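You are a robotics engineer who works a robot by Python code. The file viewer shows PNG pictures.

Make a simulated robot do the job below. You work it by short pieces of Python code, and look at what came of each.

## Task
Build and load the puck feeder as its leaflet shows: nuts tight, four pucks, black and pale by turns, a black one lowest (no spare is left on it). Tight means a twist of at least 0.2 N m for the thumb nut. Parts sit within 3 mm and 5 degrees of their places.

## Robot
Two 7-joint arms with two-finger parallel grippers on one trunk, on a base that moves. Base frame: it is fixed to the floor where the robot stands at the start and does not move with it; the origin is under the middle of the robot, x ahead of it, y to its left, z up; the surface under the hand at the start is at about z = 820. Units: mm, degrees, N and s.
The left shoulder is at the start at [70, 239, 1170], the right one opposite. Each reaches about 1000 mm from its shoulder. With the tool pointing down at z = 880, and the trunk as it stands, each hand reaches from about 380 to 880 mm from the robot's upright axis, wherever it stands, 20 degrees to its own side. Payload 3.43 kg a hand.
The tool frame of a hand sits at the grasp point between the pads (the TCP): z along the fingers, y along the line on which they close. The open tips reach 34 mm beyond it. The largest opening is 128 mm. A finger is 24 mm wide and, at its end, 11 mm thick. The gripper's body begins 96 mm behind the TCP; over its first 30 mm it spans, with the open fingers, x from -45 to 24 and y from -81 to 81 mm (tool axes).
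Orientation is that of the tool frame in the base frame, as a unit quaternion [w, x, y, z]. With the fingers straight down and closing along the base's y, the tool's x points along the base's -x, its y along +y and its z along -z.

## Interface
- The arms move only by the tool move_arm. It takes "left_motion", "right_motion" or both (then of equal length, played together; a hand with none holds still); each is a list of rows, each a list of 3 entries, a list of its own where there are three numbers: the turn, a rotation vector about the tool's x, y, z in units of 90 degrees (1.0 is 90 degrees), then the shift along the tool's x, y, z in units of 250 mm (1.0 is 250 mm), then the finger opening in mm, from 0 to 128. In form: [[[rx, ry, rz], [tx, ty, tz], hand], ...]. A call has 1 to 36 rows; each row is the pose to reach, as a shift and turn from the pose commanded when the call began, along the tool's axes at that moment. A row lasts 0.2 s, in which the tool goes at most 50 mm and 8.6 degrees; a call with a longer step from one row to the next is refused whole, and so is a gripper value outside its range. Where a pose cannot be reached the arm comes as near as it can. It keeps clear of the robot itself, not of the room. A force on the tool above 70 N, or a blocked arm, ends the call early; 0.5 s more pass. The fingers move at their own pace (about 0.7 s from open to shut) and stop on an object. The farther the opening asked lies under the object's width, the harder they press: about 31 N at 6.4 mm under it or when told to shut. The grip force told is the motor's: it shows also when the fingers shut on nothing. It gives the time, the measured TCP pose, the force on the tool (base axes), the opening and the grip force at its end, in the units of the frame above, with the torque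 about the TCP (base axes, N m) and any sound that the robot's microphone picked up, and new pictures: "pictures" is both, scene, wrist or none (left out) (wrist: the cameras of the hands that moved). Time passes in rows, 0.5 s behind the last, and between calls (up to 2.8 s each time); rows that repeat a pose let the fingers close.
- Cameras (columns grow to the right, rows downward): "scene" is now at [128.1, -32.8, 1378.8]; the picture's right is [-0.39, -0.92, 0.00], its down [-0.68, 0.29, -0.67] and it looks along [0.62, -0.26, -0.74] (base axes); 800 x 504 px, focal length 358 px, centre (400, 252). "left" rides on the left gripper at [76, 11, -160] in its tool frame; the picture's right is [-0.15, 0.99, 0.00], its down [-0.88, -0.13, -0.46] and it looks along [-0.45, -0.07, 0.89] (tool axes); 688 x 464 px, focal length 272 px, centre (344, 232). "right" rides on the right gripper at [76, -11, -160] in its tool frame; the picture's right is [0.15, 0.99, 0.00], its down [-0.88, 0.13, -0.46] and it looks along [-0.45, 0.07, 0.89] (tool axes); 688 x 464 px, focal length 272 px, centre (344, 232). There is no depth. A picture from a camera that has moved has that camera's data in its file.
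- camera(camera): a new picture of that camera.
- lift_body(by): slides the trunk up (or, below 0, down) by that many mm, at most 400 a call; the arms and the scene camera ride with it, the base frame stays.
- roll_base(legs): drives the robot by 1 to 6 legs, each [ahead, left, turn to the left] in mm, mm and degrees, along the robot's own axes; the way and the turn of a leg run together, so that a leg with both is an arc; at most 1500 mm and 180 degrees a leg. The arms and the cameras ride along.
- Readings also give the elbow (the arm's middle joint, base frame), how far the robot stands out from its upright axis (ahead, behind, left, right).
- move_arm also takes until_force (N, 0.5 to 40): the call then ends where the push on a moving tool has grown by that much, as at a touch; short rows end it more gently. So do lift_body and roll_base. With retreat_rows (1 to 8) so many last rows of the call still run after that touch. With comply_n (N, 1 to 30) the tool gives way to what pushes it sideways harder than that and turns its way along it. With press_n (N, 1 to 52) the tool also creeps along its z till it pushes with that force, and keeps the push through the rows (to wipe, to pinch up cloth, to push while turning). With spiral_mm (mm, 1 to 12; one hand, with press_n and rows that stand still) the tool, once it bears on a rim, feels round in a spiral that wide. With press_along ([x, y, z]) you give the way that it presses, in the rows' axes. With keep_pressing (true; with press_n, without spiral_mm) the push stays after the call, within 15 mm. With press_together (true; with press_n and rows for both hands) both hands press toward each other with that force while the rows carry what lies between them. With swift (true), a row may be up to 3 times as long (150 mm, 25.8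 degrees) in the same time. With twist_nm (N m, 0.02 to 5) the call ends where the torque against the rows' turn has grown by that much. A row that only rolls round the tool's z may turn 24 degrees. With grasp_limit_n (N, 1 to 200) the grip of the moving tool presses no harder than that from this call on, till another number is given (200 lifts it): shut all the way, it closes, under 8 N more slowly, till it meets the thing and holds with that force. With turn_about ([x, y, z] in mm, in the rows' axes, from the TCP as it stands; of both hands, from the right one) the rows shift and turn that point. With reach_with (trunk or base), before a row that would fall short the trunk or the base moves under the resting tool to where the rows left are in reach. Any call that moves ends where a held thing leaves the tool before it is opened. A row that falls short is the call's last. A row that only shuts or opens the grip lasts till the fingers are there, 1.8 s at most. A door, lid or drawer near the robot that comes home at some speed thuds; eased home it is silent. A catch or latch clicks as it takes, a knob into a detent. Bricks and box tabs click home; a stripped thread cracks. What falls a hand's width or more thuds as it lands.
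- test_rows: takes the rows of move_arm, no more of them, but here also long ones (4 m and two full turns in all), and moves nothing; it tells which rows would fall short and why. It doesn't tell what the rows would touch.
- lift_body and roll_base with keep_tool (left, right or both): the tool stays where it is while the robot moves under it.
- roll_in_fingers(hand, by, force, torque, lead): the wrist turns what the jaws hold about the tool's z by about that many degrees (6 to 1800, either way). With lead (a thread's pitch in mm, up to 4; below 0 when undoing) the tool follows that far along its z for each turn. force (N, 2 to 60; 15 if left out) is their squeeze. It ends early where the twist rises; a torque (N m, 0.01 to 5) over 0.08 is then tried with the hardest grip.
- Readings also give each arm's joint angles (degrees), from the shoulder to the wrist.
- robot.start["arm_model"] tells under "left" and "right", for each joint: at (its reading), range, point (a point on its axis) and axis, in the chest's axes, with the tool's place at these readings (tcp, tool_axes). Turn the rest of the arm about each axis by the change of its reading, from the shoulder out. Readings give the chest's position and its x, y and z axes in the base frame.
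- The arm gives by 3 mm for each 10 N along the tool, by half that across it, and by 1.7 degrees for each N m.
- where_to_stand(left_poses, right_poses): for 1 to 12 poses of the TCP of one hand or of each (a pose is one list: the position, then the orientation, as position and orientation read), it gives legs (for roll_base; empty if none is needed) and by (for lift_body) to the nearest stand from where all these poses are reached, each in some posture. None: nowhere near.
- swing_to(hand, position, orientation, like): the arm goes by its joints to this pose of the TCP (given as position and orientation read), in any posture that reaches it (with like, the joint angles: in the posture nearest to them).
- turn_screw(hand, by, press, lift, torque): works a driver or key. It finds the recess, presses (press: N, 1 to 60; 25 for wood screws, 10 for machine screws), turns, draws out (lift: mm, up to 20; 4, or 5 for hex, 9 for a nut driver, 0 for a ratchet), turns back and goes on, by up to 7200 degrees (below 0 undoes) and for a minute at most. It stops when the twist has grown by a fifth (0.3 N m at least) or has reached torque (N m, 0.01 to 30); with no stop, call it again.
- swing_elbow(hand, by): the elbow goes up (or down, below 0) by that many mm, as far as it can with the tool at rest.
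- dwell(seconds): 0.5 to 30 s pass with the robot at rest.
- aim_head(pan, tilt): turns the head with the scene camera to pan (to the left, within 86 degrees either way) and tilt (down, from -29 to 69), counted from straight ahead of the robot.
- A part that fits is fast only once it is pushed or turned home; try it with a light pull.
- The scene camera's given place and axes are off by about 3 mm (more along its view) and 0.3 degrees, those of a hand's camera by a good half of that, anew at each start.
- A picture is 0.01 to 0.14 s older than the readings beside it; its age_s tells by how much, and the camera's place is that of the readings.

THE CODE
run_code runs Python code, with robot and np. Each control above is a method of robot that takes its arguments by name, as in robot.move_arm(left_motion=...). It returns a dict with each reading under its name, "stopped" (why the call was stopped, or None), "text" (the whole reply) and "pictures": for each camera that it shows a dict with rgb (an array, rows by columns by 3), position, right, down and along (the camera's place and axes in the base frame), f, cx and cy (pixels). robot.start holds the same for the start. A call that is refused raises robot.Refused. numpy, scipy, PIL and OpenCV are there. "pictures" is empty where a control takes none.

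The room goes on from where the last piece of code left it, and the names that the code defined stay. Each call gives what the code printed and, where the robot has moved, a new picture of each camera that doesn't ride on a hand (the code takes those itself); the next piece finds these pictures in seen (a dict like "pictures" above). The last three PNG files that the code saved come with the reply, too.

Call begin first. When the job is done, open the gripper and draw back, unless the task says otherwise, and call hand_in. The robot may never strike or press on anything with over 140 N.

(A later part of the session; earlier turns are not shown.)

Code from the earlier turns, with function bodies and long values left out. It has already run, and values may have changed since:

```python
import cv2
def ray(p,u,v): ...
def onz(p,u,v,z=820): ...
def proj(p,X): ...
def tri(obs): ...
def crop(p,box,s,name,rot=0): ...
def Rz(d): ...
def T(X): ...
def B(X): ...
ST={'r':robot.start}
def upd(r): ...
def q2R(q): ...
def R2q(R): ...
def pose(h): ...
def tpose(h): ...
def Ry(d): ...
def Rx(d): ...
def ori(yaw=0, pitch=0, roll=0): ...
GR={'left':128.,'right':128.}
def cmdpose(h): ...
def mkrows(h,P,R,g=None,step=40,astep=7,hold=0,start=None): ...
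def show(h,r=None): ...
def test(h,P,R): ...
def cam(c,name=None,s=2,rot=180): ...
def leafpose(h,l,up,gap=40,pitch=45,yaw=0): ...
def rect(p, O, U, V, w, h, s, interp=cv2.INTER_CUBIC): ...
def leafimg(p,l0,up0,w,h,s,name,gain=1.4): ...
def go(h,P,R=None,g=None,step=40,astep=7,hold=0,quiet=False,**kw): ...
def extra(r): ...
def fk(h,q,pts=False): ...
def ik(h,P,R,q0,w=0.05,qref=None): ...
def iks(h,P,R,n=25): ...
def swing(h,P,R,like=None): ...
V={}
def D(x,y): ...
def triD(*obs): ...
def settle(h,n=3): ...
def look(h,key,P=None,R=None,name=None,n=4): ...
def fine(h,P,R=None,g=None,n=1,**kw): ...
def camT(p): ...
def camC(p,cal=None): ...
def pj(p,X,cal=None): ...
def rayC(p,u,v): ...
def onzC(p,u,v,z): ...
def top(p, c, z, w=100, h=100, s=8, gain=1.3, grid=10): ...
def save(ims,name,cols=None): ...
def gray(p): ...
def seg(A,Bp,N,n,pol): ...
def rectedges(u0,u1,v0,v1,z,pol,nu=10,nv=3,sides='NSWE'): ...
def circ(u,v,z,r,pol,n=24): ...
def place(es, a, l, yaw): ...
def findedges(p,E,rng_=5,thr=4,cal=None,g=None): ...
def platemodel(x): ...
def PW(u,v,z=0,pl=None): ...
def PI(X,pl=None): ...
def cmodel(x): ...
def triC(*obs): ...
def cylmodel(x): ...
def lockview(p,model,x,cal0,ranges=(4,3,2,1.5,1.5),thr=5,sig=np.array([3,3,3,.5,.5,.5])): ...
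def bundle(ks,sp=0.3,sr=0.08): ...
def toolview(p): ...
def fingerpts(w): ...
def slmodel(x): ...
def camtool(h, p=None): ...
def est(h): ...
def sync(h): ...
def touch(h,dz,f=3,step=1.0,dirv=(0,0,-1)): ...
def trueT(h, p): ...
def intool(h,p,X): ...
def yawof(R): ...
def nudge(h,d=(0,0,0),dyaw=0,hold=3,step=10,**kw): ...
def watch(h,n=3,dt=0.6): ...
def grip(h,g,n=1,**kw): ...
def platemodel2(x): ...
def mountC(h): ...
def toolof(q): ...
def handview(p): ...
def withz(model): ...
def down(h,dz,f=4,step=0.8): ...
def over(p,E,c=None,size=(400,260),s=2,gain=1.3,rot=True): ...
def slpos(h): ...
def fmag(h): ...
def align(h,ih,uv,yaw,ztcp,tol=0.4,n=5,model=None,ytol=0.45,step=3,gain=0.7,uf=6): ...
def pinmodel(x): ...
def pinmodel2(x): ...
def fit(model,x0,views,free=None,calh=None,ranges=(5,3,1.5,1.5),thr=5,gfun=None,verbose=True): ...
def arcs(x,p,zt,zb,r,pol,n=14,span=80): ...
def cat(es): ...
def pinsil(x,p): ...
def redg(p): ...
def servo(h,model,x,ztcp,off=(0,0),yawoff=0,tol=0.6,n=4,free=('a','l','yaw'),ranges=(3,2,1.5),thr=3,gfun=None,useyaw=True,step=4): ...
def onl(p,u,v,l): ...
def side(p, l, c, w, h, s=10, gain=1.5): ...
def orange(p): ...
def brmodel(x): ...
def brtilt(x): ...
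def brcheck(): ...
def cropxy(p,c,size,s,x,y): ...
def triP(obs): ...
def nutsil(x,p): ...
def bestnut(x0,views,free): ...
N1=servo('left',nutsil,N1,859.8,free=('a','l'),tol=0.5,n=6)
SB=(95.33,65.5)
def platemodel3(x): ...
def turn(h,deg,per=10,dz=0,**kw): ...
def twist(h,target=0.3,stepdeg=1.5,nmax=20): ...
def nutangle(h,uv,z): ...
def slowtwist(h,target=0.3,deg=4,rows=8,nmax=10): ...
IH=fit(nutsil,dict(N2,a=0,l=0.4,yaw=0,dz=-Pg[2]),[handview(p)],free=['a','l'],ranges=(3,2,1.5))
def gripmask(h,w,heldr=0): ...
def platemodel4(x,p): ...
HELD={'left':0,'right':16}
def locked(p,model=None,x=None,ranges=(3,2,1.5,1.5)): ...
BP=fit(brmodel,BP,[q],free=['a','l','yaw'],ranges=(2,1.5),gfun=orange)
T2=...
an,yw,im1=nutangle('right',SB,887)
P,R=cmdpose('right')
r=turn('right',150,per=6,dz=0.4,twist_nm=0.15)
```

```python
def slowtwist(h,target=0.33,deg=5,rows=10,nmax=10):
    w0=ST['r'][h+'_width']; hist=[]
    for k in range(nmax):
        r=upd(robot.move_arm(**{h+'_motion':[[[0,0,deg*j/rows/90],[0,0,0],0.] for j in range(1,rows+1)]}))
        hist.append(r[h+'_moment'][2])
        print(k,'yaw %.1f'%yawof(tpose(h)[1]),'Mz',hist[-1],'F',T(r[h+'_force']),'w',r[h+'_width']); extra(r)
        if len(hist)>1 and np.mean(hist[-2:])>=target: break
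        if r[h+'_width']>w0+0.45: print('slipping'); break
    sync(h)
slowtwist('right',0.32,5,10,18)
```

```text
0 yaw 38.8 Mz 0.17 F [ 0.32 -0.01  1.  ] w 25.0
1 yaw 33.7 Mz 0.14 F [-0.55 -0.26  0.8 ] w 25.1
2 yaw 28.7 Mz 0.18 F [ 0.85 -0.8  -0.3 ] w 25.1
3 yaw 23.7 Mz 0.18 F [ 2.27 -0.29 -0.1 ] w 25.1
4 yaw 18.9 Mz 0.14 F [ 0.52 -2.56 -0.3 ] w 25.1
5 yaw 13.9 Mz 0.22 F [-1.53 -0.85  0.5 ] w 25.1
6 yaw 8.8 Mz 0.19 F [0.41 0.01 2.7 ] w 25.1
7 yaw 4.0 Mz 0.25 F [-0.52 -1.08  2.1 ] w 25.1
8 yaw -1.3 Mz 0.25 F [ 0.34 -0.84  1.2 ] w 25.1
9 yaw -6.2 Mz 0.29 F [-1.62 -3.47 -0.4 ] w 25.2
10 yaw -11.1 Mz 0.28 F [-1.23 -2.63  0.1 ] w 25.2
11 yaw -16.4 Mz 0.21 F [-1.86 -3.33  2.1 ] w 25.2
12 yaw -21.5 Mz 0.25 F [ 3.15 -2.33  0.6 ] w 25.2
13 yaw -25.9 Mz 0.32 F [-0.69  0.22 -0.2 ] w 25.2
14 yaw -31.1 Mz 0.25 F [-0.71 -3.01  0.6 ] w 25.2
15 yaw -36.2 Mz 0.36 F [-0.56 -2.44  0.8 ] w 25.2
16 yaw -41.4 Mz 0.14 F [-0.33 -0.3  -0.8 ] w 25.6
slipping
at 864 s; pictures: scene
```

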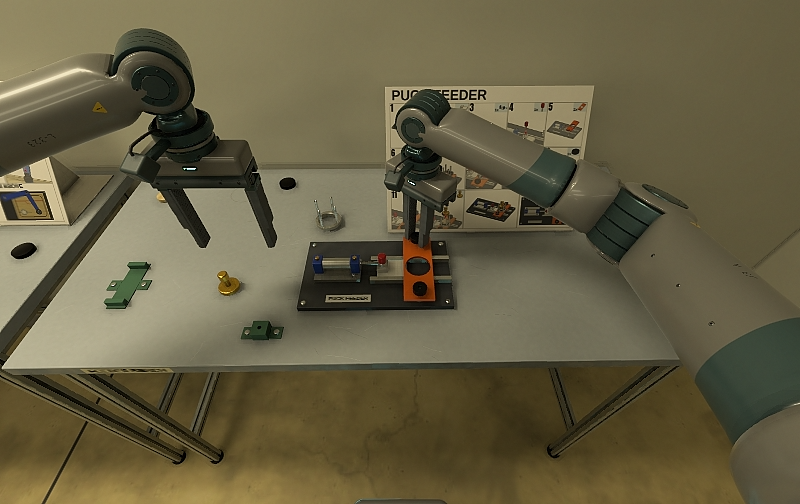

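```python
grip('right',40,3); settle('right',1); sync('right'); P,R=cmdpose('right')
go('right',P,ori(20),hold=3); sync('right')
an,yw,im1=nutangle('right',SB,886.5)
dy=((an-yw)+15)%30-15; print(an,yw,dy)
P,R=cmdpose('right'); go('right',P,Rz(dy+1)@R,hold=2)
grip('right',0,5)
slowtwist('right',0.31,3,8,5)
grip('right',40,3); settle('right',1); sync('right'); P,R=cmdpose('right')
go('right',P,ori(20),hold=3); sync('right')
an2,yw,im2=nutangle('right',SB,886.5); print(an,an2)
save([im1,im2],'a.png')
```

```text
right t 865.6 p [ 674.76 -499.34  888.8 ] yaw -41.8 z [-0.003, 0.003, -1.0] F [ 0.14  0.25 -0.1 ] M [-0.01  0.03 -0.03] w 40.5 gf 0.1 stop: None
right t 868.3 p [ 675.18 -499.02  888.6 ] yaw 20.3 z [-0.001, -0.003, -1.0] F [-0.23 -0.27  0.3 ] M [ 0.    0.   -0.01] w 40.5 gf 0.1 stop: None
align part uv [94.78 67.02] z 887.75 dyaw 0.00 tilt [-0.002, -0.004] n 103/146 shift 0.7 F 0.5 w 40.5
align part uv [95.75 65.1 ] z 886.00 dyaw 0.00 tilt [-0.003, -0.003] n 100/144 shift 1.5 F 0.4 w 40.5
0.328 {'a': 674.67, 'l': -499.51, 'zt': 866.0, 'zb': 855.5, 'r': 13.06, 'yaw': -4.52, '_n': 49.0}
25.476966088221545 20.078705347990088 5.398260740231457
right t 869.8 p [ 674.01 -498.93  885.2 ] yaw 26.5 z [-0.0, -0.004, -1.0] F [0.   0.73 0.3 ] M [-0.02  0.04 -0.02] w 40.5 gf 0.0 stop: None
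right t 871.2 p [ 673.99 -498.83  885.6 ] yaw 26.6 z [-0.001, 0.004, -1.0] F [0.17 0.88 0.5 ] M [-0.05 -0.01  0.02] w 25.5 gf 30.7 stop: None
0 yaw 24.3 Mz 0.27 F [-1.04  0.02 -0.7 ] w 25.0
1 yaw 21.1 Mz 0.28 F [ 2.58 -1.04  2.5 ] w 25.3
2 yaw 18.3 Mz 0.31 F [-3.18 -0.9   0.3 ] w 25.3
3 yaw 15.0 Mz 0.24 F [ 0.53 -2.24  0.  ] w 25.3
4 yaw 12.1 Mz 0.33 F [ 0.35 -2.71  0.4 ] w 25.4
right t 881.5 p [ 673.67 -498.09  885.7 ] yaw 11.6 z [0.0, 0.0, -1.0] F [-0.41 -0.01  0.3 ] M [-0.01 -0.   -0.02] w 40.2 gf 0.1 stop: None
right t 882.9 p [ 673.93 -499.37  885.  ] yaw 20.0 z [0.004, -0.001, -1.0] F [-0.54  0.06  0.5 ] M [-0.02 -0.06  0.  ] w 40.2 gf 0.2 stop: None
align part uv [95.84 66.15] z 885.23 dyaw 0.00 tilt [0.005, -0.002] n 106/145 shift 1.3 F 0.7 w 40.2
align part uv [94.89 65.31] z 887.12 dyaw 0.00 tilt [0.005, -0.002] n 104/146 shift 0.7 F 0.9 w 40.2
0.44 {'a': 674.67, 'l': -499.53, 'zt': 866.0, 'zb': 855.5, 'r': 13.06, 'yaw': 15.6, '_n': 57.0}
25.476966088221545 15.596309541800595
at 884 s; pictures: scene, a.png
```

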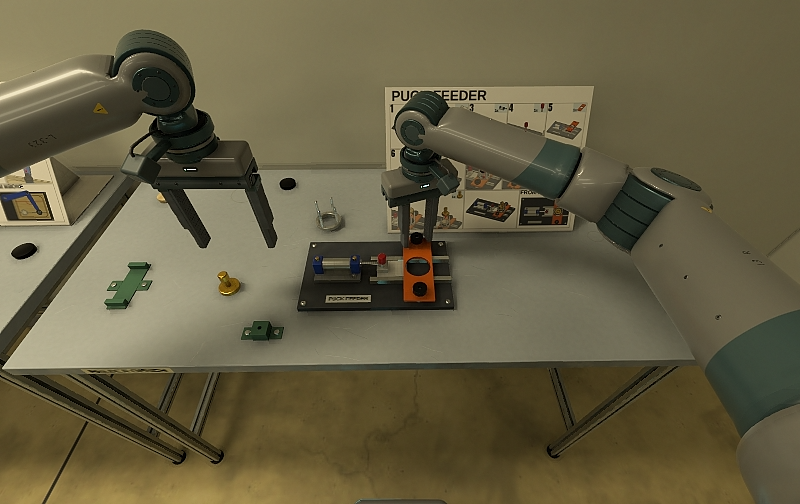

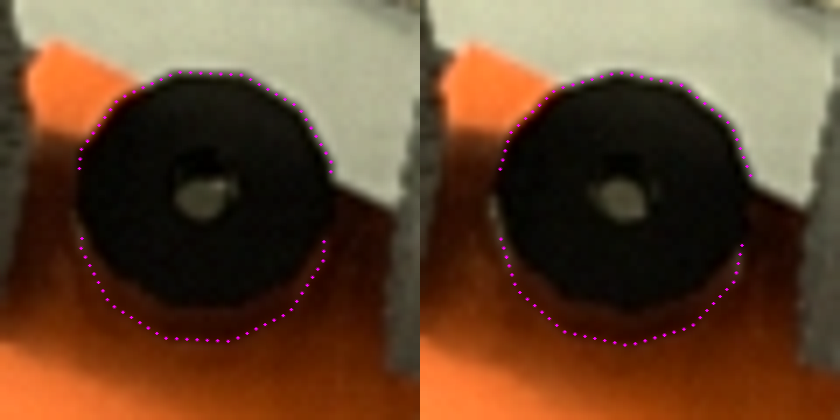

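```python
nudge('right',[0,0,30],step=8,hold=0,quiet=True); nudge('right',[-20,0,60],step=25,hold=0,quiet=True)
go('right',[560,-760,1020],ori(0),g=100,quiet=True)
sync('left')
look('left','g0',[790,-305,975],ori(0))
look('left','g1',[765,-300,970],ori(-45))
look('left','g2',[745,-300,960],ori(-15,45),'b.png')
look('left','g3',[765,-290,975],ori(-45,35))
save([over(V[k],np.array([[765,-308,845.]]),size=(130,130),s=5,gain=1.2) for k in ('g0','g1','g2','g3')],'a.png',2)
```

```text
left t 890.4 p [ 792.86 -304.11  974.9 ] yaw -0.1 z [0.002, 0.0, -1.0] F [-0.39  1.76 -0.2 ] M [ 0.01 -0.01  0.01] w 100.0 gf 0.1 stop: None
   >> left hand out of reach, approached as far as the arm can: row 7 (row 7: joint 7 at its end (1 is at the shoulder); short by 5.0 mm and 9.0 degrees)
left t 892.0 p [ 771.33 -302.2   969.2 ] yaw -36.2 z [0.002, -0.002, -1.0] F [ 0.51  0.04 -0.4 ] M [0.02 0.01 0.02] w 100.0 gf 0.1 stop: None
left t 894.5 p [ 743.9  -298.94  960.4 ] yaw -14.8 z [0.684, -0.179, -0.708] F [ 0.85 -0.07  0.1 ] M [-0.03 -0.01 -0.01] w 100.0 gf 0.1 stop: None
left t 896.7 p [ 764.94 -288.83  975.9 ] yaw -44.6 z [0.408, -0.406, -0.818] F [-0.65 -0.29  0.3 ] M [ 0.01 -0.02 -0.01] w 100.0 gf 0.2 stop: None
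at 897 s; pictures: scene, b.png, a.png
```

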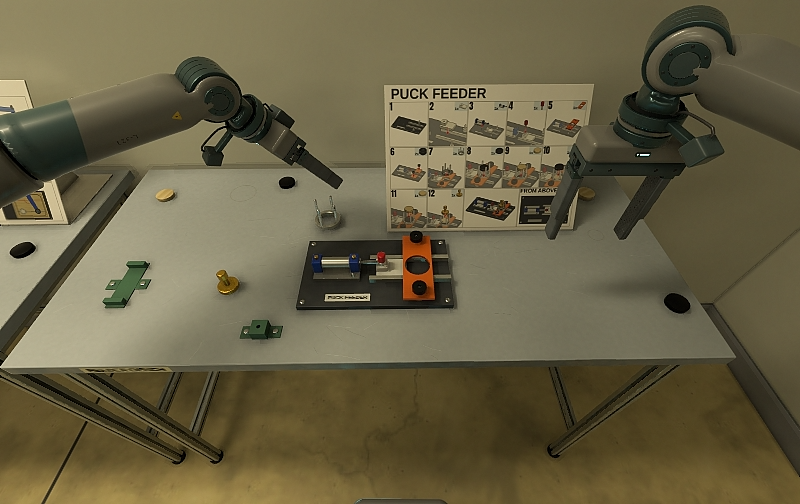

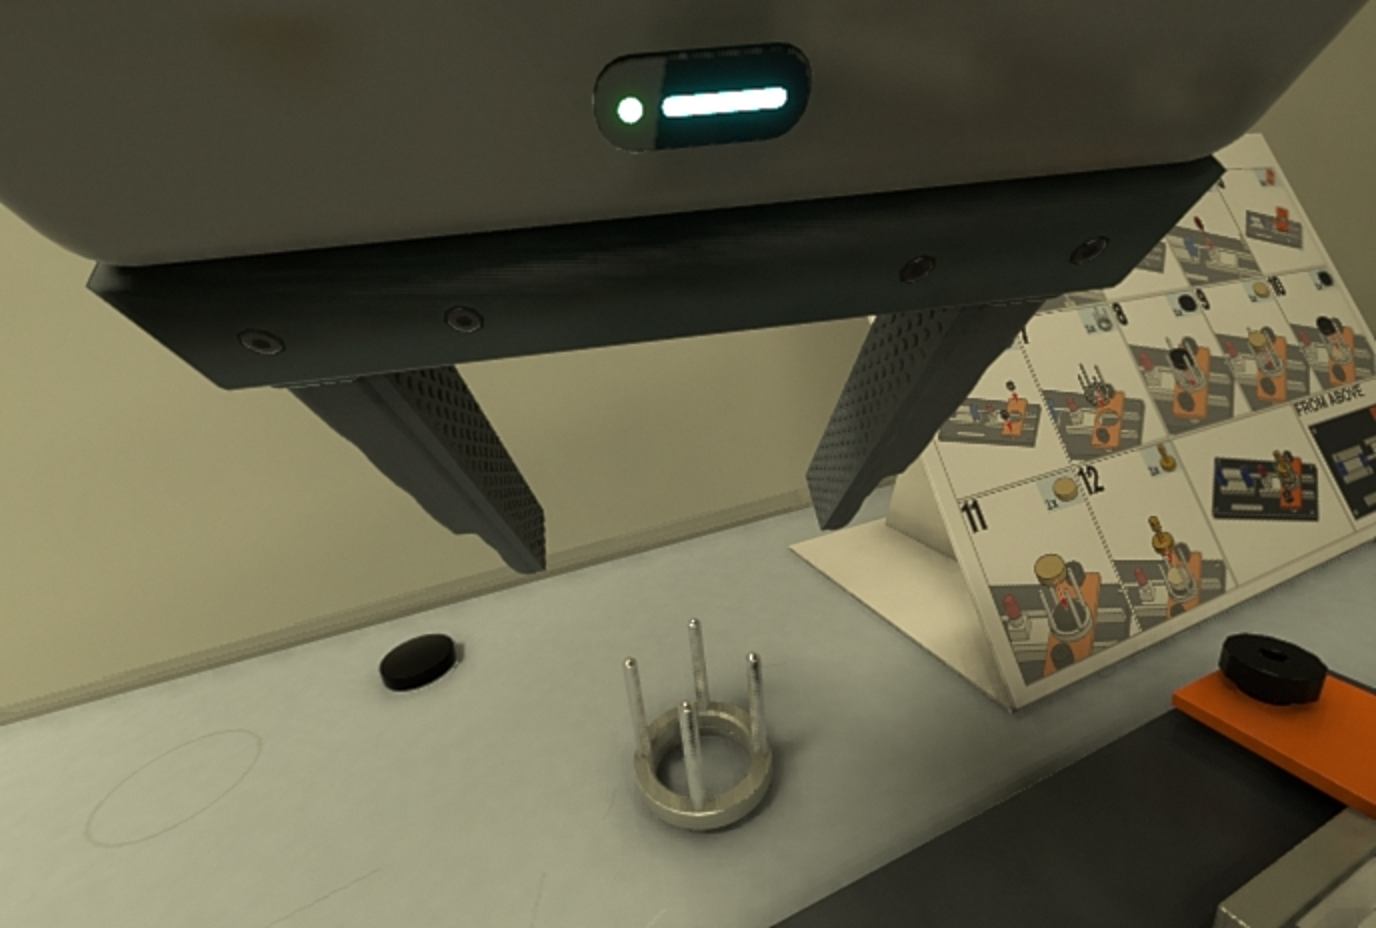

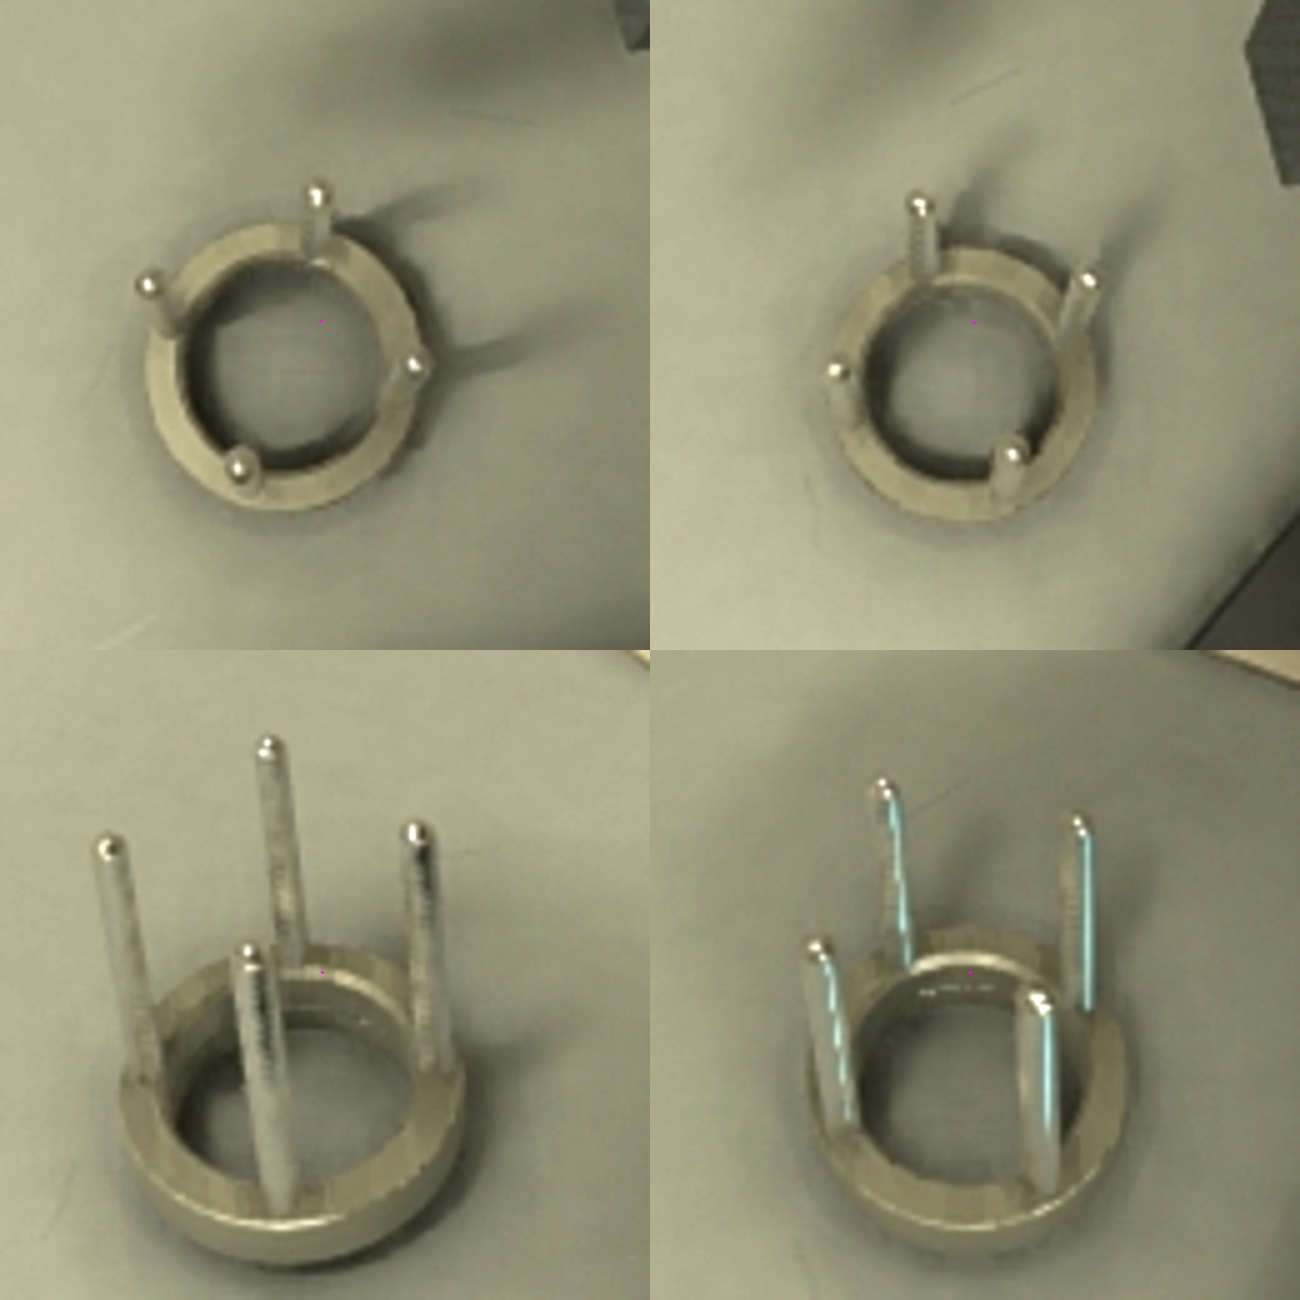

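```python
c=np.array([765,-308,845.])
tips=[]
for pts in [dict(g0=(317,195),g1=(269,205),g2=(268,97),g3=(234,140)),dict(g0=(150,286),g1=(189,373),g2=(110,197),g3=(167,299)),dict(g0=(240,468),g1=(363,452),g2=(249,303),g3=(389,349)),dict(g0=(416,367),g1=(438,280),g2=(417,183),g3=(429,175))]:
    X=triP([(V[k],cropxy(V[k],c,(130,130),5,*xy)) for k,xy in pts.items()]); tips.append(X)
tips=np.array(tips); m=tips.mean(0); print(tips,m)
for t in tips: print(np.linalg.norm((t-m)[:2]),np.degrees(np.arctan2(t[1]-m[1],t[0]-m[0]))%90)
def ringmodel(x,p):
    es=circ(0,0,x['zt'],x['Ro'],0,40)+circ(0,0,x['zt'],x['Ri'],0,40)
    A=place(es,x['a'],x['l'],0)
    return cat([(A[0]+[0,0,x.get('dz',0)],)+A[1:],arcs(x,p,x['zt'],x['zb'],x['Ro'],0,12,60)[1]])
CG=fit(ringmodel,dict(a=m[0],l=m[1],zt=833,zb=825,Ro=29,Ri=21.5),[V[k] for k in ('g0','g1','g2','g3')],ranges=(3,2,1.5,1.5),thr=3)
save([over(V[k],ringmodel(CG,V[k]),size=(90,90),s=6,gain=1.2) for k in ('g0','g1','g2','g3')],'a.png',2)
```

```text
[[ 782.41 -309.21  879.51]
 [ 770.24 -276.79  879.67]
 [ 737.84 -288.93  879.84]
 [ 749.72 -321.53  879.46]] [ 760.05 -299.12  879.62]
24.531392023943546 65.7124345310273
24.538430333741225 65.47917607644345
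24.43746255004278 65.37475624650173
24.683015112537202 65.26151819404652
{'a': 760.37, 'l': -299.31, 'zt': 832.45, 'zb': 824.9, 'Ro': 28.63, 'Ri': 21.43} n 311 med 0.489
at 897 s; pictures: a.png
```

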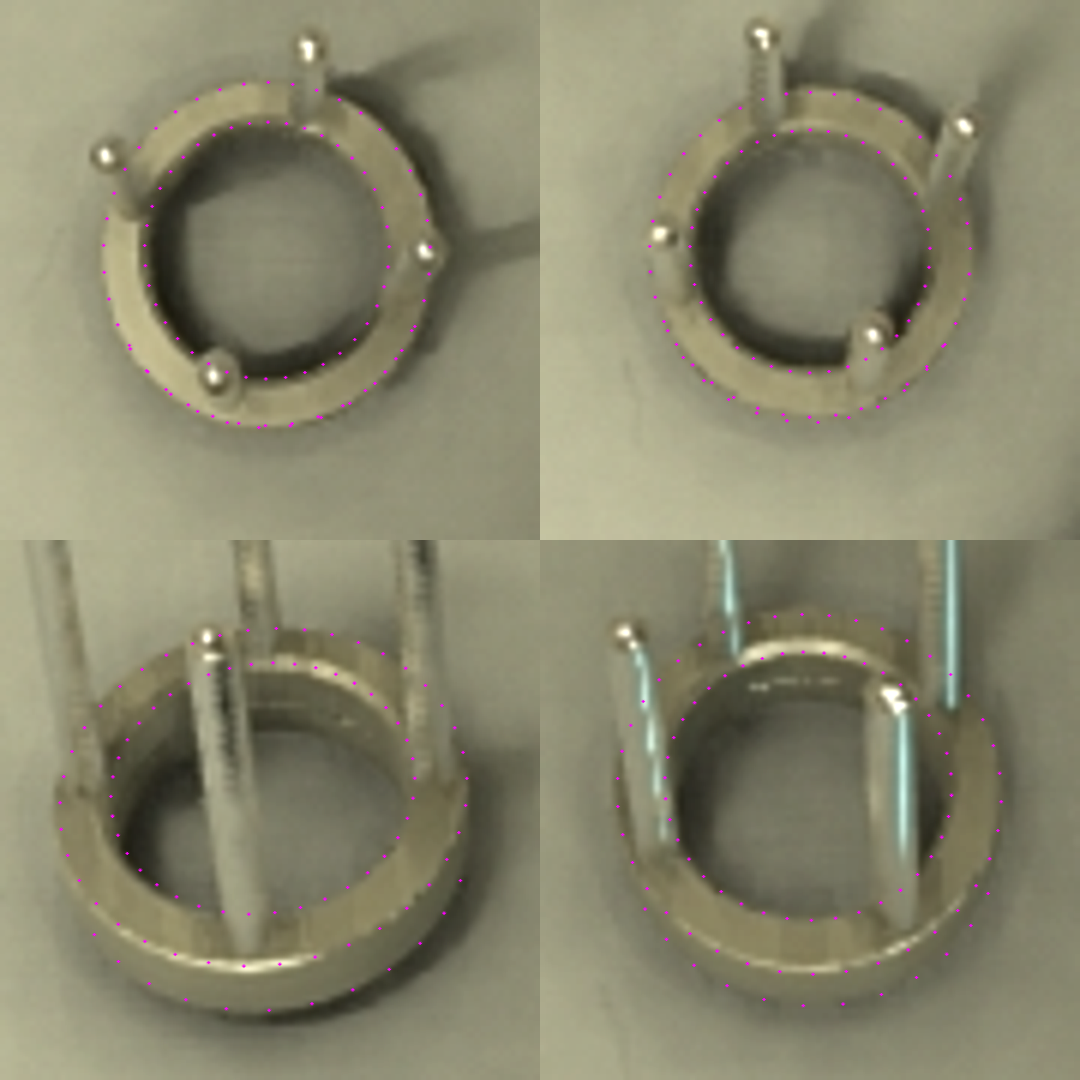

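```python
CG['yaw']=20.45
go('left',[760.3,-299.3,965],ori(20.45),g=74,hold=2,quiet=True); sync('left')
go('left',[760.3,-299.3,925],ori(20.45),hold=2,step=12)
CG=servo('left',ringmodel,CG,885,free=('a','l'),tol=1.2,n=3,ranges=(3,2,1.5))
CG=servo('left',ringmodel,CG,860.2,free=('a','l'),tol=0.6,n=6)
pa=V['t']
def rodpts(x,ang,z): return np.array([[x['a']+24.55*np.cos(np.radians(ang+90*k)),x['l']+24.55*np.sin(np.radians(ang+90*k)),z+x.get('dz',0)] for k in range(4)])
save([over(pa,np.vstack([ringmodel(CG,pa)[0],rodpts(CG,65.45,879.6)]),size=(140,140),s=6,gain=1.3)],'a.png')
```

```text
left t 900.8 p [ 760.76 -298.64  925.8 ] yaw 20.7 z [-0.001, -0.003, -1.0] F [0.17 0.15 0.  ] M [ 0.    0.03 -0.02] w 73.8 gf 0.1 stop: None
servo [ 760.32 -299.24   20.45] d [ -0.03  -0.04 -39.83] dyaw -0.24 tilt [0.001, -0.0] n 81 w 73.8
servo [ 760.68 -298.82   20.45] d [-1.27  1.44  0.26] dyaw -0.31 tilt [0.001, 0.001] n 71 w 73.8
servo [ 760.69 -299.53   20.45] d [ 0.92  0.33 -1.31] dyaw -0.26 tilt [-0.0, 0.0] n 69 w 73.8
servo [ 760.7  -299.57   20.45] d [  0.93   0.29 -26.11] dyaw -0.26 tilt [-0.0, 0.0] n 69 w 73.8
servo [ 760.11 -298.09   20.45] d [0.18 0.17 1.25] dyaw -0.18 tilt [0.0, 0.0] n 61 w 73.8
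servo [ 760.32 -298.65   20.45] d [ 0.06 -0.51  0.22] dyaw -0.21 tilt [0.001, -0.0] n 64 w 73.8
at 907 s; pictures: scene, a.png
```

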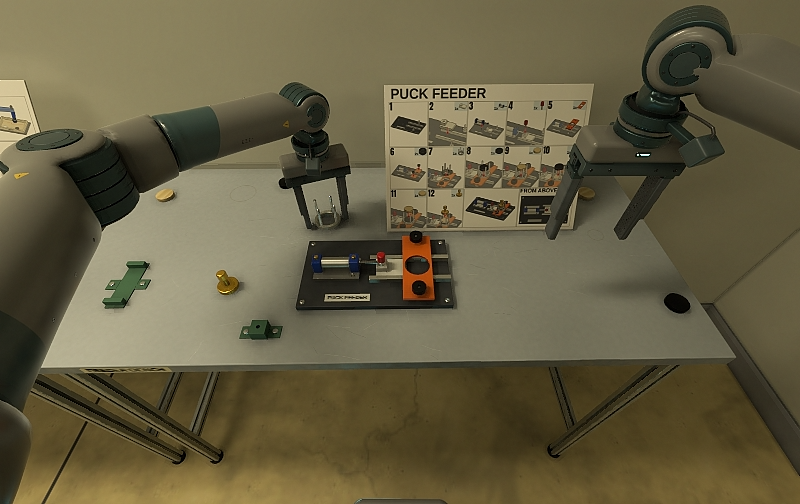

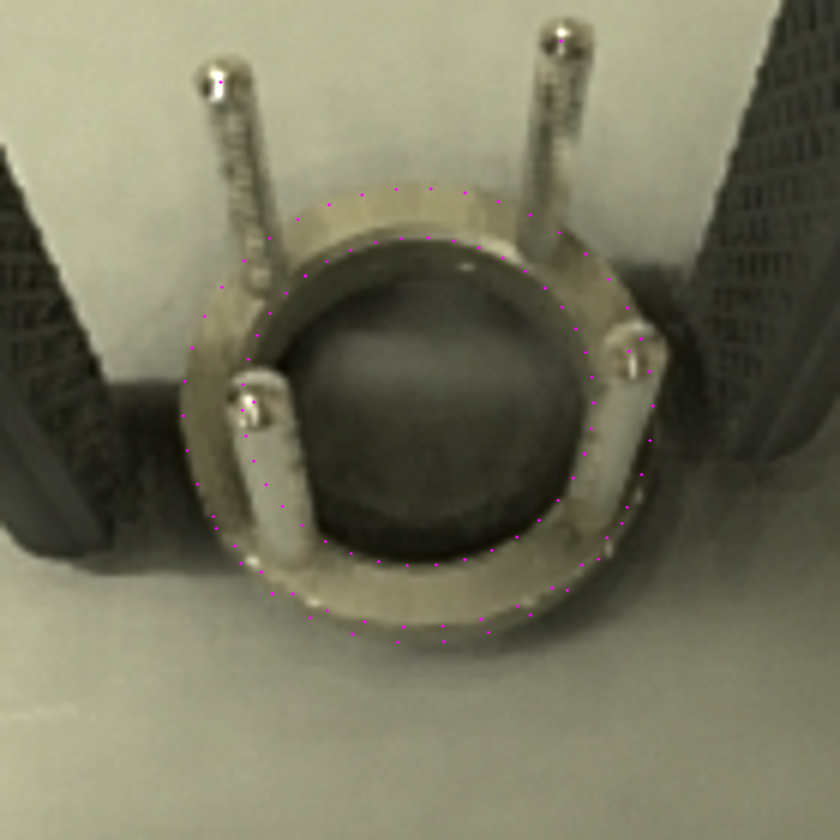

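```python
grip('left',0,6,grasp_limit_n=30)
Pg,Rg=est('left'); print(Pg,yawof(Rg))
p=look('left','t')
IH0=fit(ringmodel,dict(CG,a=0,l=0.4,dz=-Pg[2]),[handview(p)],free=['a','l'],ranges=(2,1.5),thr=3)
nudge('left',[0,0,15],step=3,hold=0,quiet=True); nudge('left',[0,0,75],step=18,hold=2)
p2=look('left','t')
IH=fit(ringmodel,IH0,[handview(p2)],free=['a','l'],ranges=(2,1.5),thr=3)
save([over(handview(q),np.vstack([ringmodel(IH0,handview(q))[0],rodpts(IH0,45,879.6)]),size=(130,130),s=6,gain=1.3) for q in (p,p2)],'a.png')
```

```text
left t 908.7 p [ 759.93 -299.4   859.8 ] yaw 20.7 z [-0.002, -0.001, -1.0] F [-0.07 -0.12  0.2 ] M [-0.02  0.01  0.  ] w 57.2 gf 30.9 stop: None
[ 760.5  -298.63  860.  ] 20.67304552982944
left t 908.7 p [ 759.93 -299.4   859.8 ] yaw 20.7 z [-0.002, -0.001, -1.0] F [-0.07 -0.12  0.2 ] M [-0.02  0.01  0.  ] w 57.2 gf 30.9 stop: None
{'a': -0.6, 'l': 0.91} n 59 med 0.297
left t 911.7 p [ 759.04 -299.55  950.2 ] yaw 20.7 z [-0.002, -0.001, -1.0] F [ 0.4 -0.3 -1.1] M [-0.02  0.02  0.03] w 57.2 gf 30.9 stop: None
left t 911.7 p [ 759.04 -299.55  950.2 ] yaw 20.7 z [-0.002, -0.001, -1.0] F [ 0.4 -0.3 -1.1] M [-0.02  0.02  0.03] w 57.2 gf 30.9 stop: None
{'a': -0.59, 'l': 0.44} n 68 med 0.245
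at 912 s; pictures: scene, a.png
```

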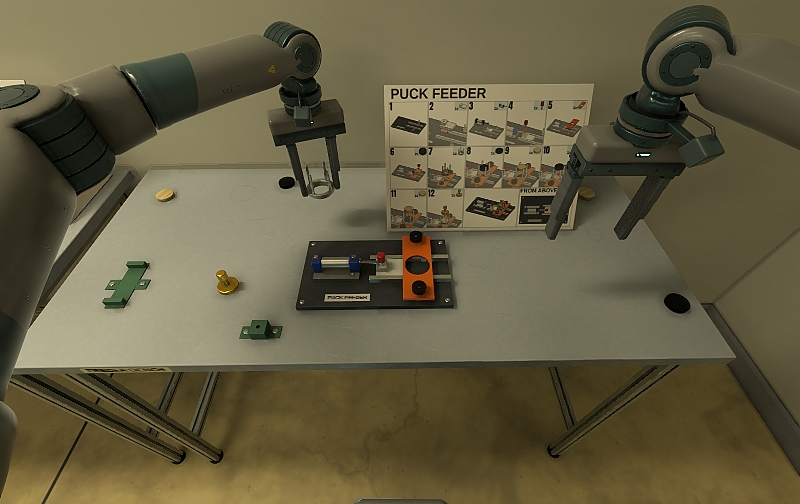

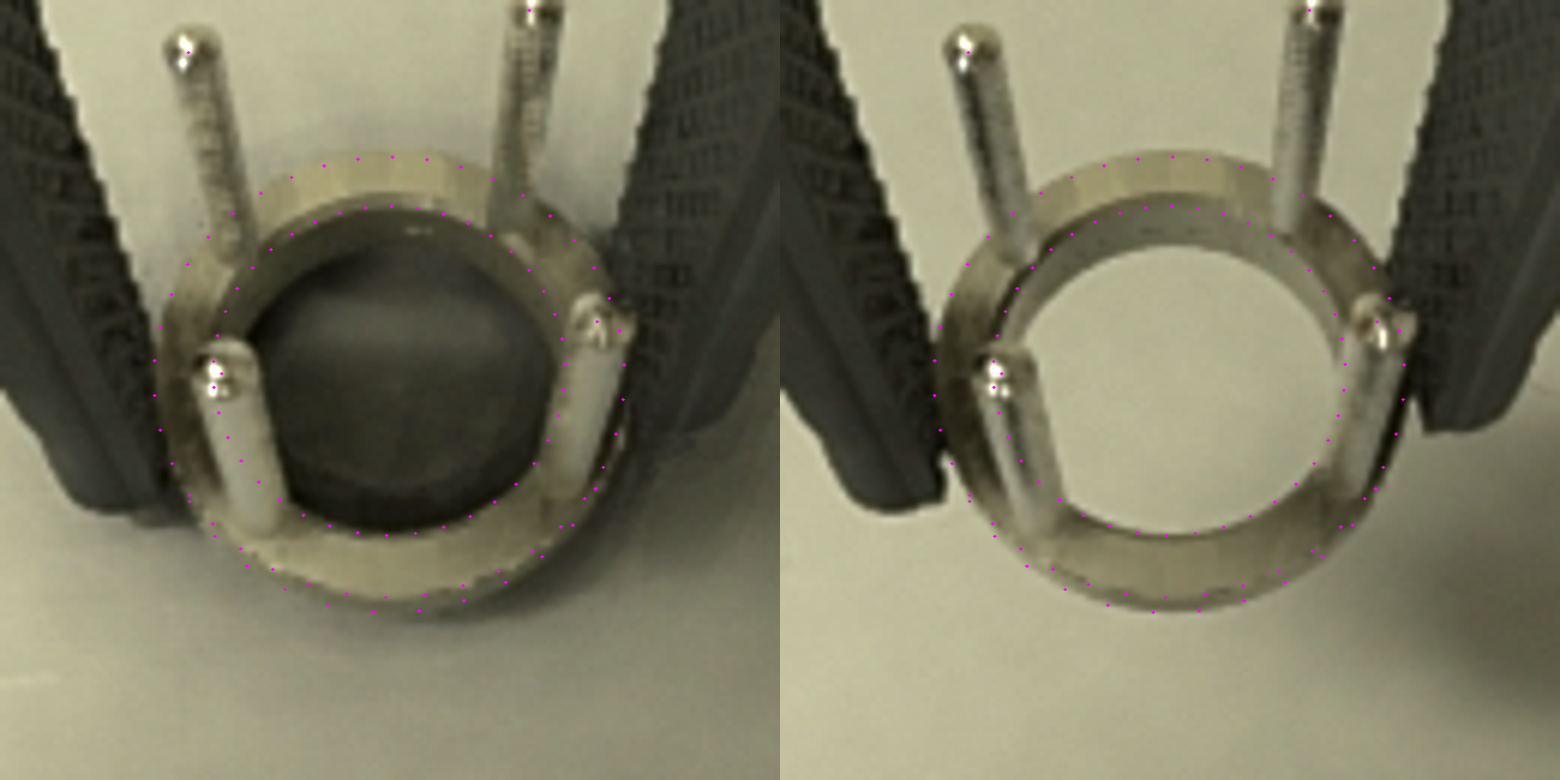

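```python
def ringsil(x,p):
    o=arcs(x,p,x['zt']-0.3,x['zb']+0.3,x['Ro'],-1,24,70)
    i=arcs(x,p,820,x['zt']-1,x['Ri'],1,24,70)
    return cat(o+i)
IH=fit(ringsil,dict(IH0,a=-0.3,l=0.45,Ro=29,Ri=21.2),[handview(p2)],free=['a','l','Ro','Ri'],ranges=(2,1.5),thr=3)
a=over(handview(p2),ringsil(IH,handview(p2)),size=(110,110),s=6,gain=1.3)
IH.update(yaw=-0.1,below=38); HELD['left']=30
go('left',[640,-330,965],ori(10),step=25,quiet=True)
go('left',PW(95.5,-0.7,960),ori(0.5),step=25,hold=2); sync('left')
q=locked(look('left','t',PW(95.5,-0.7,945),ori(0.5))); print(q['nin'])
BP=fit(brmodel,BP,[q],free=['a','l','yaw'],ranges=(2,1.5),gfun=orange); print(PI([BP['a'],BP['l'],0]))
save([a,over(q,brmodel(BP),size=(220,220),s=3)],'a.png')
```

```text
{'a': -0.22, 'l': 0.36, 'Ro': 29.11, 'Ri': 21.39} n 90 med 0.132
left t 916.3 p [ 609.82 -503.07  962.  ] yaw 0.7 z [0.001, -0.006, -1.0] F [-0.3   0.33 -0.7 ] M [ 0.    0.   -0.01] w 57.2 gf 30.8 stop: None
left t 917.4 p [ 609.62 -498.34  944.7 ] yaw 0.4 z [0.002, 0.0, -1.0] F [ 0.03 -0.1  -0.9 ] M [-0.01 -0.    0.01] w 57.2 gf 31.1 stop: None
120/126 shift 1.0
{'a': 608.69, 'l': -500.1, 'yaw': 0.03} n 51 med 0.172
[95.49 -0.81  0.  ]
at 917 s; pictures: scene, a.png
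```

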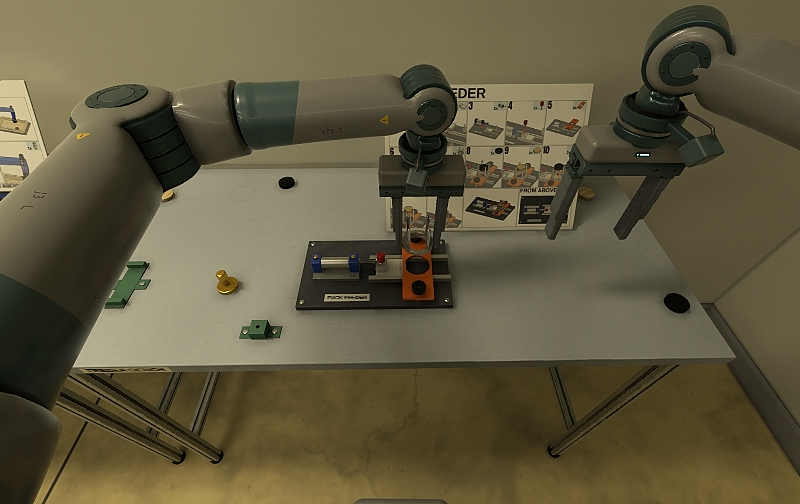

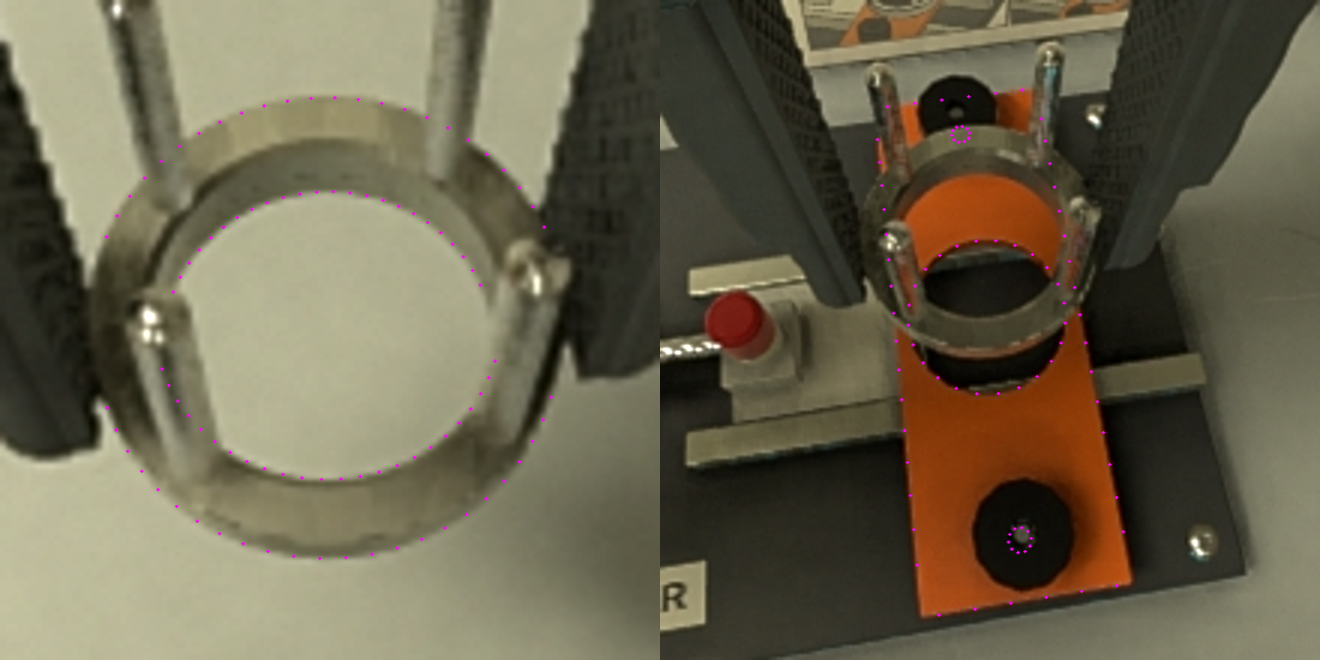

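```python
HC=(95.5,-0.7)
go('left',PW(*HC,910),ori(0.5),step=10,hold=2,quiet=True)
P,R=align('left',IH,HC,0,892.5,tol=0.35,n=7)
r=down('left',12,3,0.5)
P,R=align('left',IH,HC,0,None,n=1)
p=V['t']; x=fit(ringsil,IH,[handview(p)],free=['a','l'],ranges=(2,1.5),thr=3)
save([over(handview(p),np.vstack([ringsil(IH,handview(p))[0],rodpts(IH,45,879.6)]),size=(130,140),s=6,gain=1.3)],'a.png')
```

```text
align part uv [92.74 -1.9 ] z 908.60 dyaw 0.30 tilt [0.002, 0.004] n 118/135 shift 1.0 F 0.9 w 57.2
align part uv [96.47 -1.34] z 892.71 dyaw 0.31 tilt [0.004, 0.003] n 120/131 shift 0.9 F 1.7 w 57.2
align part uv [96.38 -1.26] z 892.46 dyaw 0.31 tilt [0.004, 0.003] n 120/131 shift 0.8 F 0.8 w 57.2
align part uv [95.13 -1.08] z 891.88 dyaw 0.30 tilt [0.003, 0.003] n 122/132 shift 0.4 F 1.7 w 57.2
align part uv [96.19 -0.07] z 891.77 dyaw 0.30 tilt [0.003, 0.002] n 117/130 shift 0.8 F 0.6 w 57.2
align part uv [96.02 -1.06] z 892.88 dyaw 0.31 tilt [0.003, 0.003] n 118/130 shift 1.3 F 0.7 w 57.2
align part uv [95.87  0.18] z 892.69 dyaw 0.28 tilt [0.003, 0.003] n 120/131 shift 1.7 F 1.2 w 57.2
left t 929.8 p [ 608.26 -499.77  883.2 ] yaw 0.4 z [0.002, 0.0, -1.0] F [ 1.21 -0.59 -0.1 ] M [-0.1  -0.06  0.01] w 57.2 gf 31.2 stop: stopped in row 24 (left hand): the force on the tool changed by as much as was asked; the commanded pose now lies on the row's line, as far along as the tool got
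align part uv [95.14 -0.68] z 883.78 dyaw 0.30 tilt [0.003, 0.001] n 113/118 shift 0.9 F 1.3 w 57.2
{'a': -1.43, 'l': -0.14} n 19 med 0.305
at 930 s; pictures: scene, a.png
```

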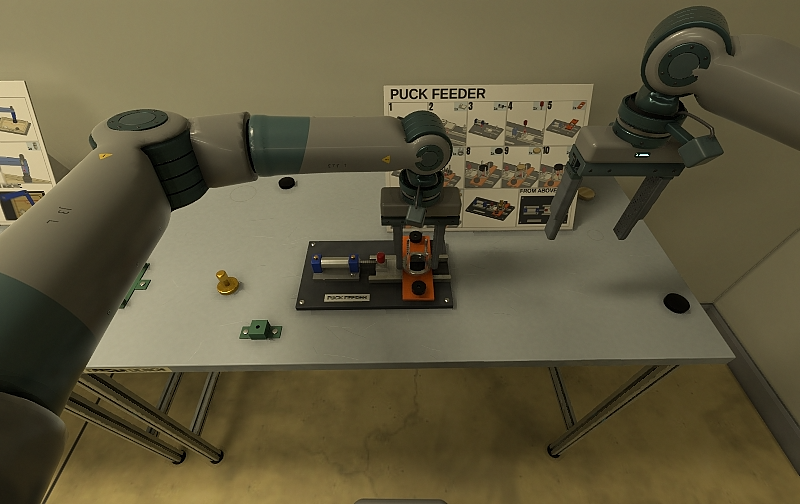

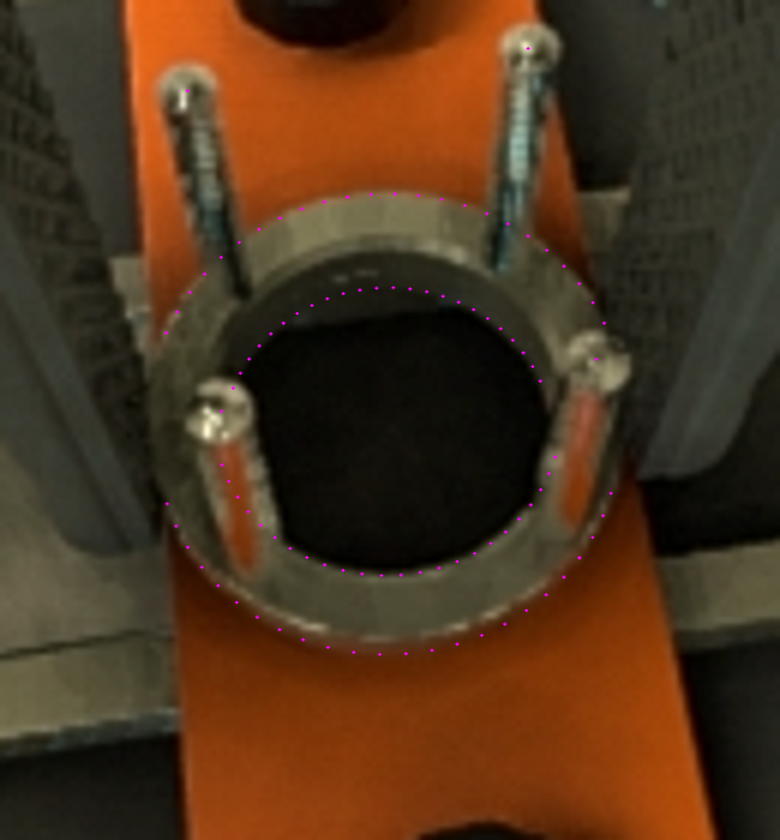

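```python
grip('left',70,3); HELD['left']=0
nudge('left',[0,0,20],step=5,hold=0,quiet=True); nudge('left',[0,0,65],step=14,hold=2); sync('left')
GR['left']=110
qa=locked(look('left','t',PW(95,20,965),ori(0))); print(qa['nin'])
qb=locked(look('left','t',PW(95,-20,965),ori(0,40))); print(qb['nin'])
qc=locked(look('left','t',PW(75,0,965),ori(80,0))); print(qc['nin'])
CQ=fit(ringmodel,dict(CG,a=PW(*HC)[0],l=PW(*HC)[1],zt=856.8,zb=849.3,Ro=29,Ri=21.4),[qa,qb,qc],free=['a','l','zt'],ranges=(2,1.5,1.5),thr=3); print(PI([CQ['a'],CQ['l'],0]))
save([over(q,np.vstack([ringmodel(CQ,q)[0],rodpts(CQ,45.5,904)]),size=(120,130),s=4,gain=1.3) for q in (qa,qb,qc)],'a.png')
```

```text
left t 930.7 p [ 608.68 -500.17  884.1 ] yaw 0.3 z [0.0, 0.0, -1.0] F [ 0.12 -0.07 -0.6 ] M [-0.03 -0.01  0.01] w 70.0 gf 0.0 stop: None
left t 933.7 p [ 609.08 -500.47  970.5 ] yaw 0.4 z [0.0, 0.0, -1.0] F [0.66 0.6  0.  ] M [-0.02 -0.02 -0.02] w 70.0 gf 0.0 stop: None
left t 934.8 p [ 629.18 -499.15  965.6 ] yaw -0.2 z [-0.001, 0.004, -1.0] F [ 0.11 -0.38  0.1 ] M [-0.03  0.04  0.  ] w 110.2 gf 0.0 stop: None
150/178 shift 2.0
left t 937.6 p [ 589.22 -499.33  965.5 ] yaw 0.1 z [0.634, 0.003, -0.773] F [0.14 0.97 0.1 ] M [0.03 0.02 0.  ] w 110.2 gf 0.1 stop: None
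89/131 shift 1.3
left t 941.0 p [ 609.13 -479.36  964.5 ] yaw 80.1 z [-0.002, 0.004, -1.0] F [-0.47 -1.28 -0.3 ] M [-0.02  0.02  0.01] w 110.2 gf 0.0 stop: None
96/134 shift 0.6
{'a': 608.64, 'l': -499.69, 'zt': 856.17} n 237 med 0.435
[95.07 -0.85  0.  ]
at 941 s; pictures: scene, a.png
```

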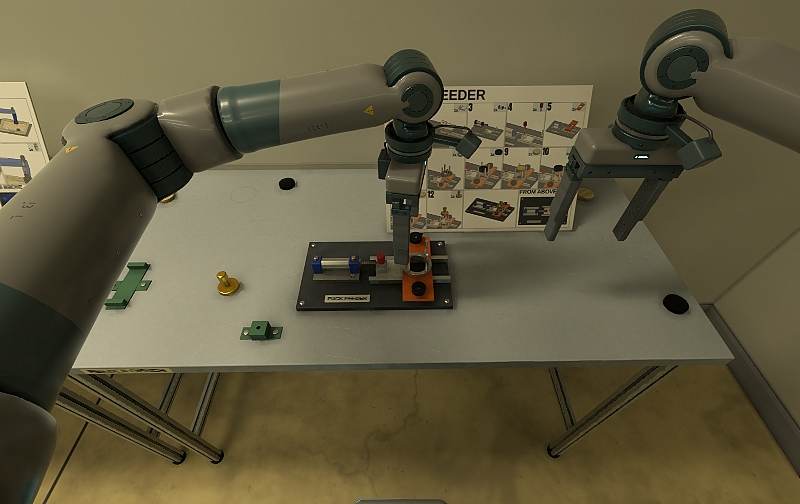

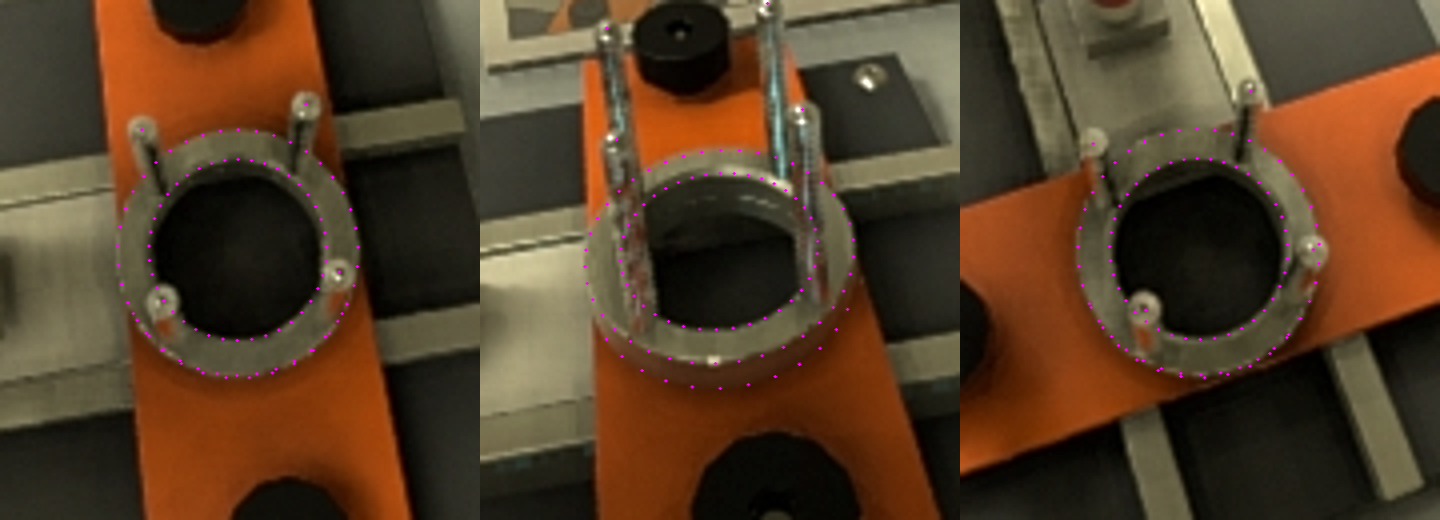

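```python
go('left',[580,-330,990],ori(30),quiet=True)
go('left',[580,-180,1000],ori(0),quiet=True)
sync('right')
look('right','k0',[545,-990,925],ori(0))
look('right','k1',[530,-985,925],ori(-70))
look('right','k2',[530,-990,915],ori(-30,40))
def puckfit(views,c0,pol,gfun=None,free=('a','l','zt','r'),zt=830.5,r=20):
    def m(x,p): return cat(arcs(x,p,x['zt']-x.get('ch',0.4),820+x.get('ch',0.4),x['r'],pol,24,80))
    x=fit(m,dict(a=c0[0],l=c0[1],yaw=0,zt=zt,r=r),views,free=list(free),ranges=(6,4,2,1.5),gfun=gfun)
    return x,m
def blob(p,c,test,R=40):
    uv=pj(p,c); a=p['rgb'].astype(float); m=test(a).astype('u1')
    yy,xx=np.mgrid[:m.shape[0],:m.shape[1]]; m[(xx-uv[0])**2+(yy-uv[1])**2>(R*1.6)**2]=0
    n,lab,st,cen=cv2.connectedComponentsWithStats(m)
    k=1+np.argmax(st[1:,4]); return onzC(p,cen[k][0]+.5,cen[k][1]+.5,c[2])
dark=lambda a:a.mean(2)<35
c=blob(V['k0'],[530,-990,825],dark); print(c)
K1,mb=puckfit([V[k] for k in ('k0','k1','k2')],c,-1)
save([over(V[k],mb(K1,V[k]),size=(90,90),s=5,gain=1.8) for k in ('k0','k1','k2')],'a.png')
```

```text
right t 948.6 p [ 544.84 -990.37  930.9 ] yaw -0.2 z [-0.002, 0.002, -1.0] F [ 0.85 -0.8   1.  ] M [0.03 0.04 0.02] w 100.2 gf 0.1 stop: None
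right t 951.6 p [ 530.41 -983.44  925.3 ] yaw -70.2 z [-0.001, 0.003, -1.0] F [-0.17 -0.15  0.5 ] M [ 0.03 -0.01 -0.01] w 100.2 gf 0.0 stop: None
right t 954.1 p [ 530.11 -987.89  915.2 ] yaw -29.8 z [0.556, -0.32, -0.768] F [1.03 0.4  0.1 ] M [ 0.02 -0.03  0.04] w 100.2 gf 0.0 stop: None
[ 531.24 -989.89  825.  ]
{'a': 532.23, 'l': -988.04, 'zt': 830.24, 'r': 19.8} n 143 med 0.151
at 954 s; pictures: scene, a.png
```

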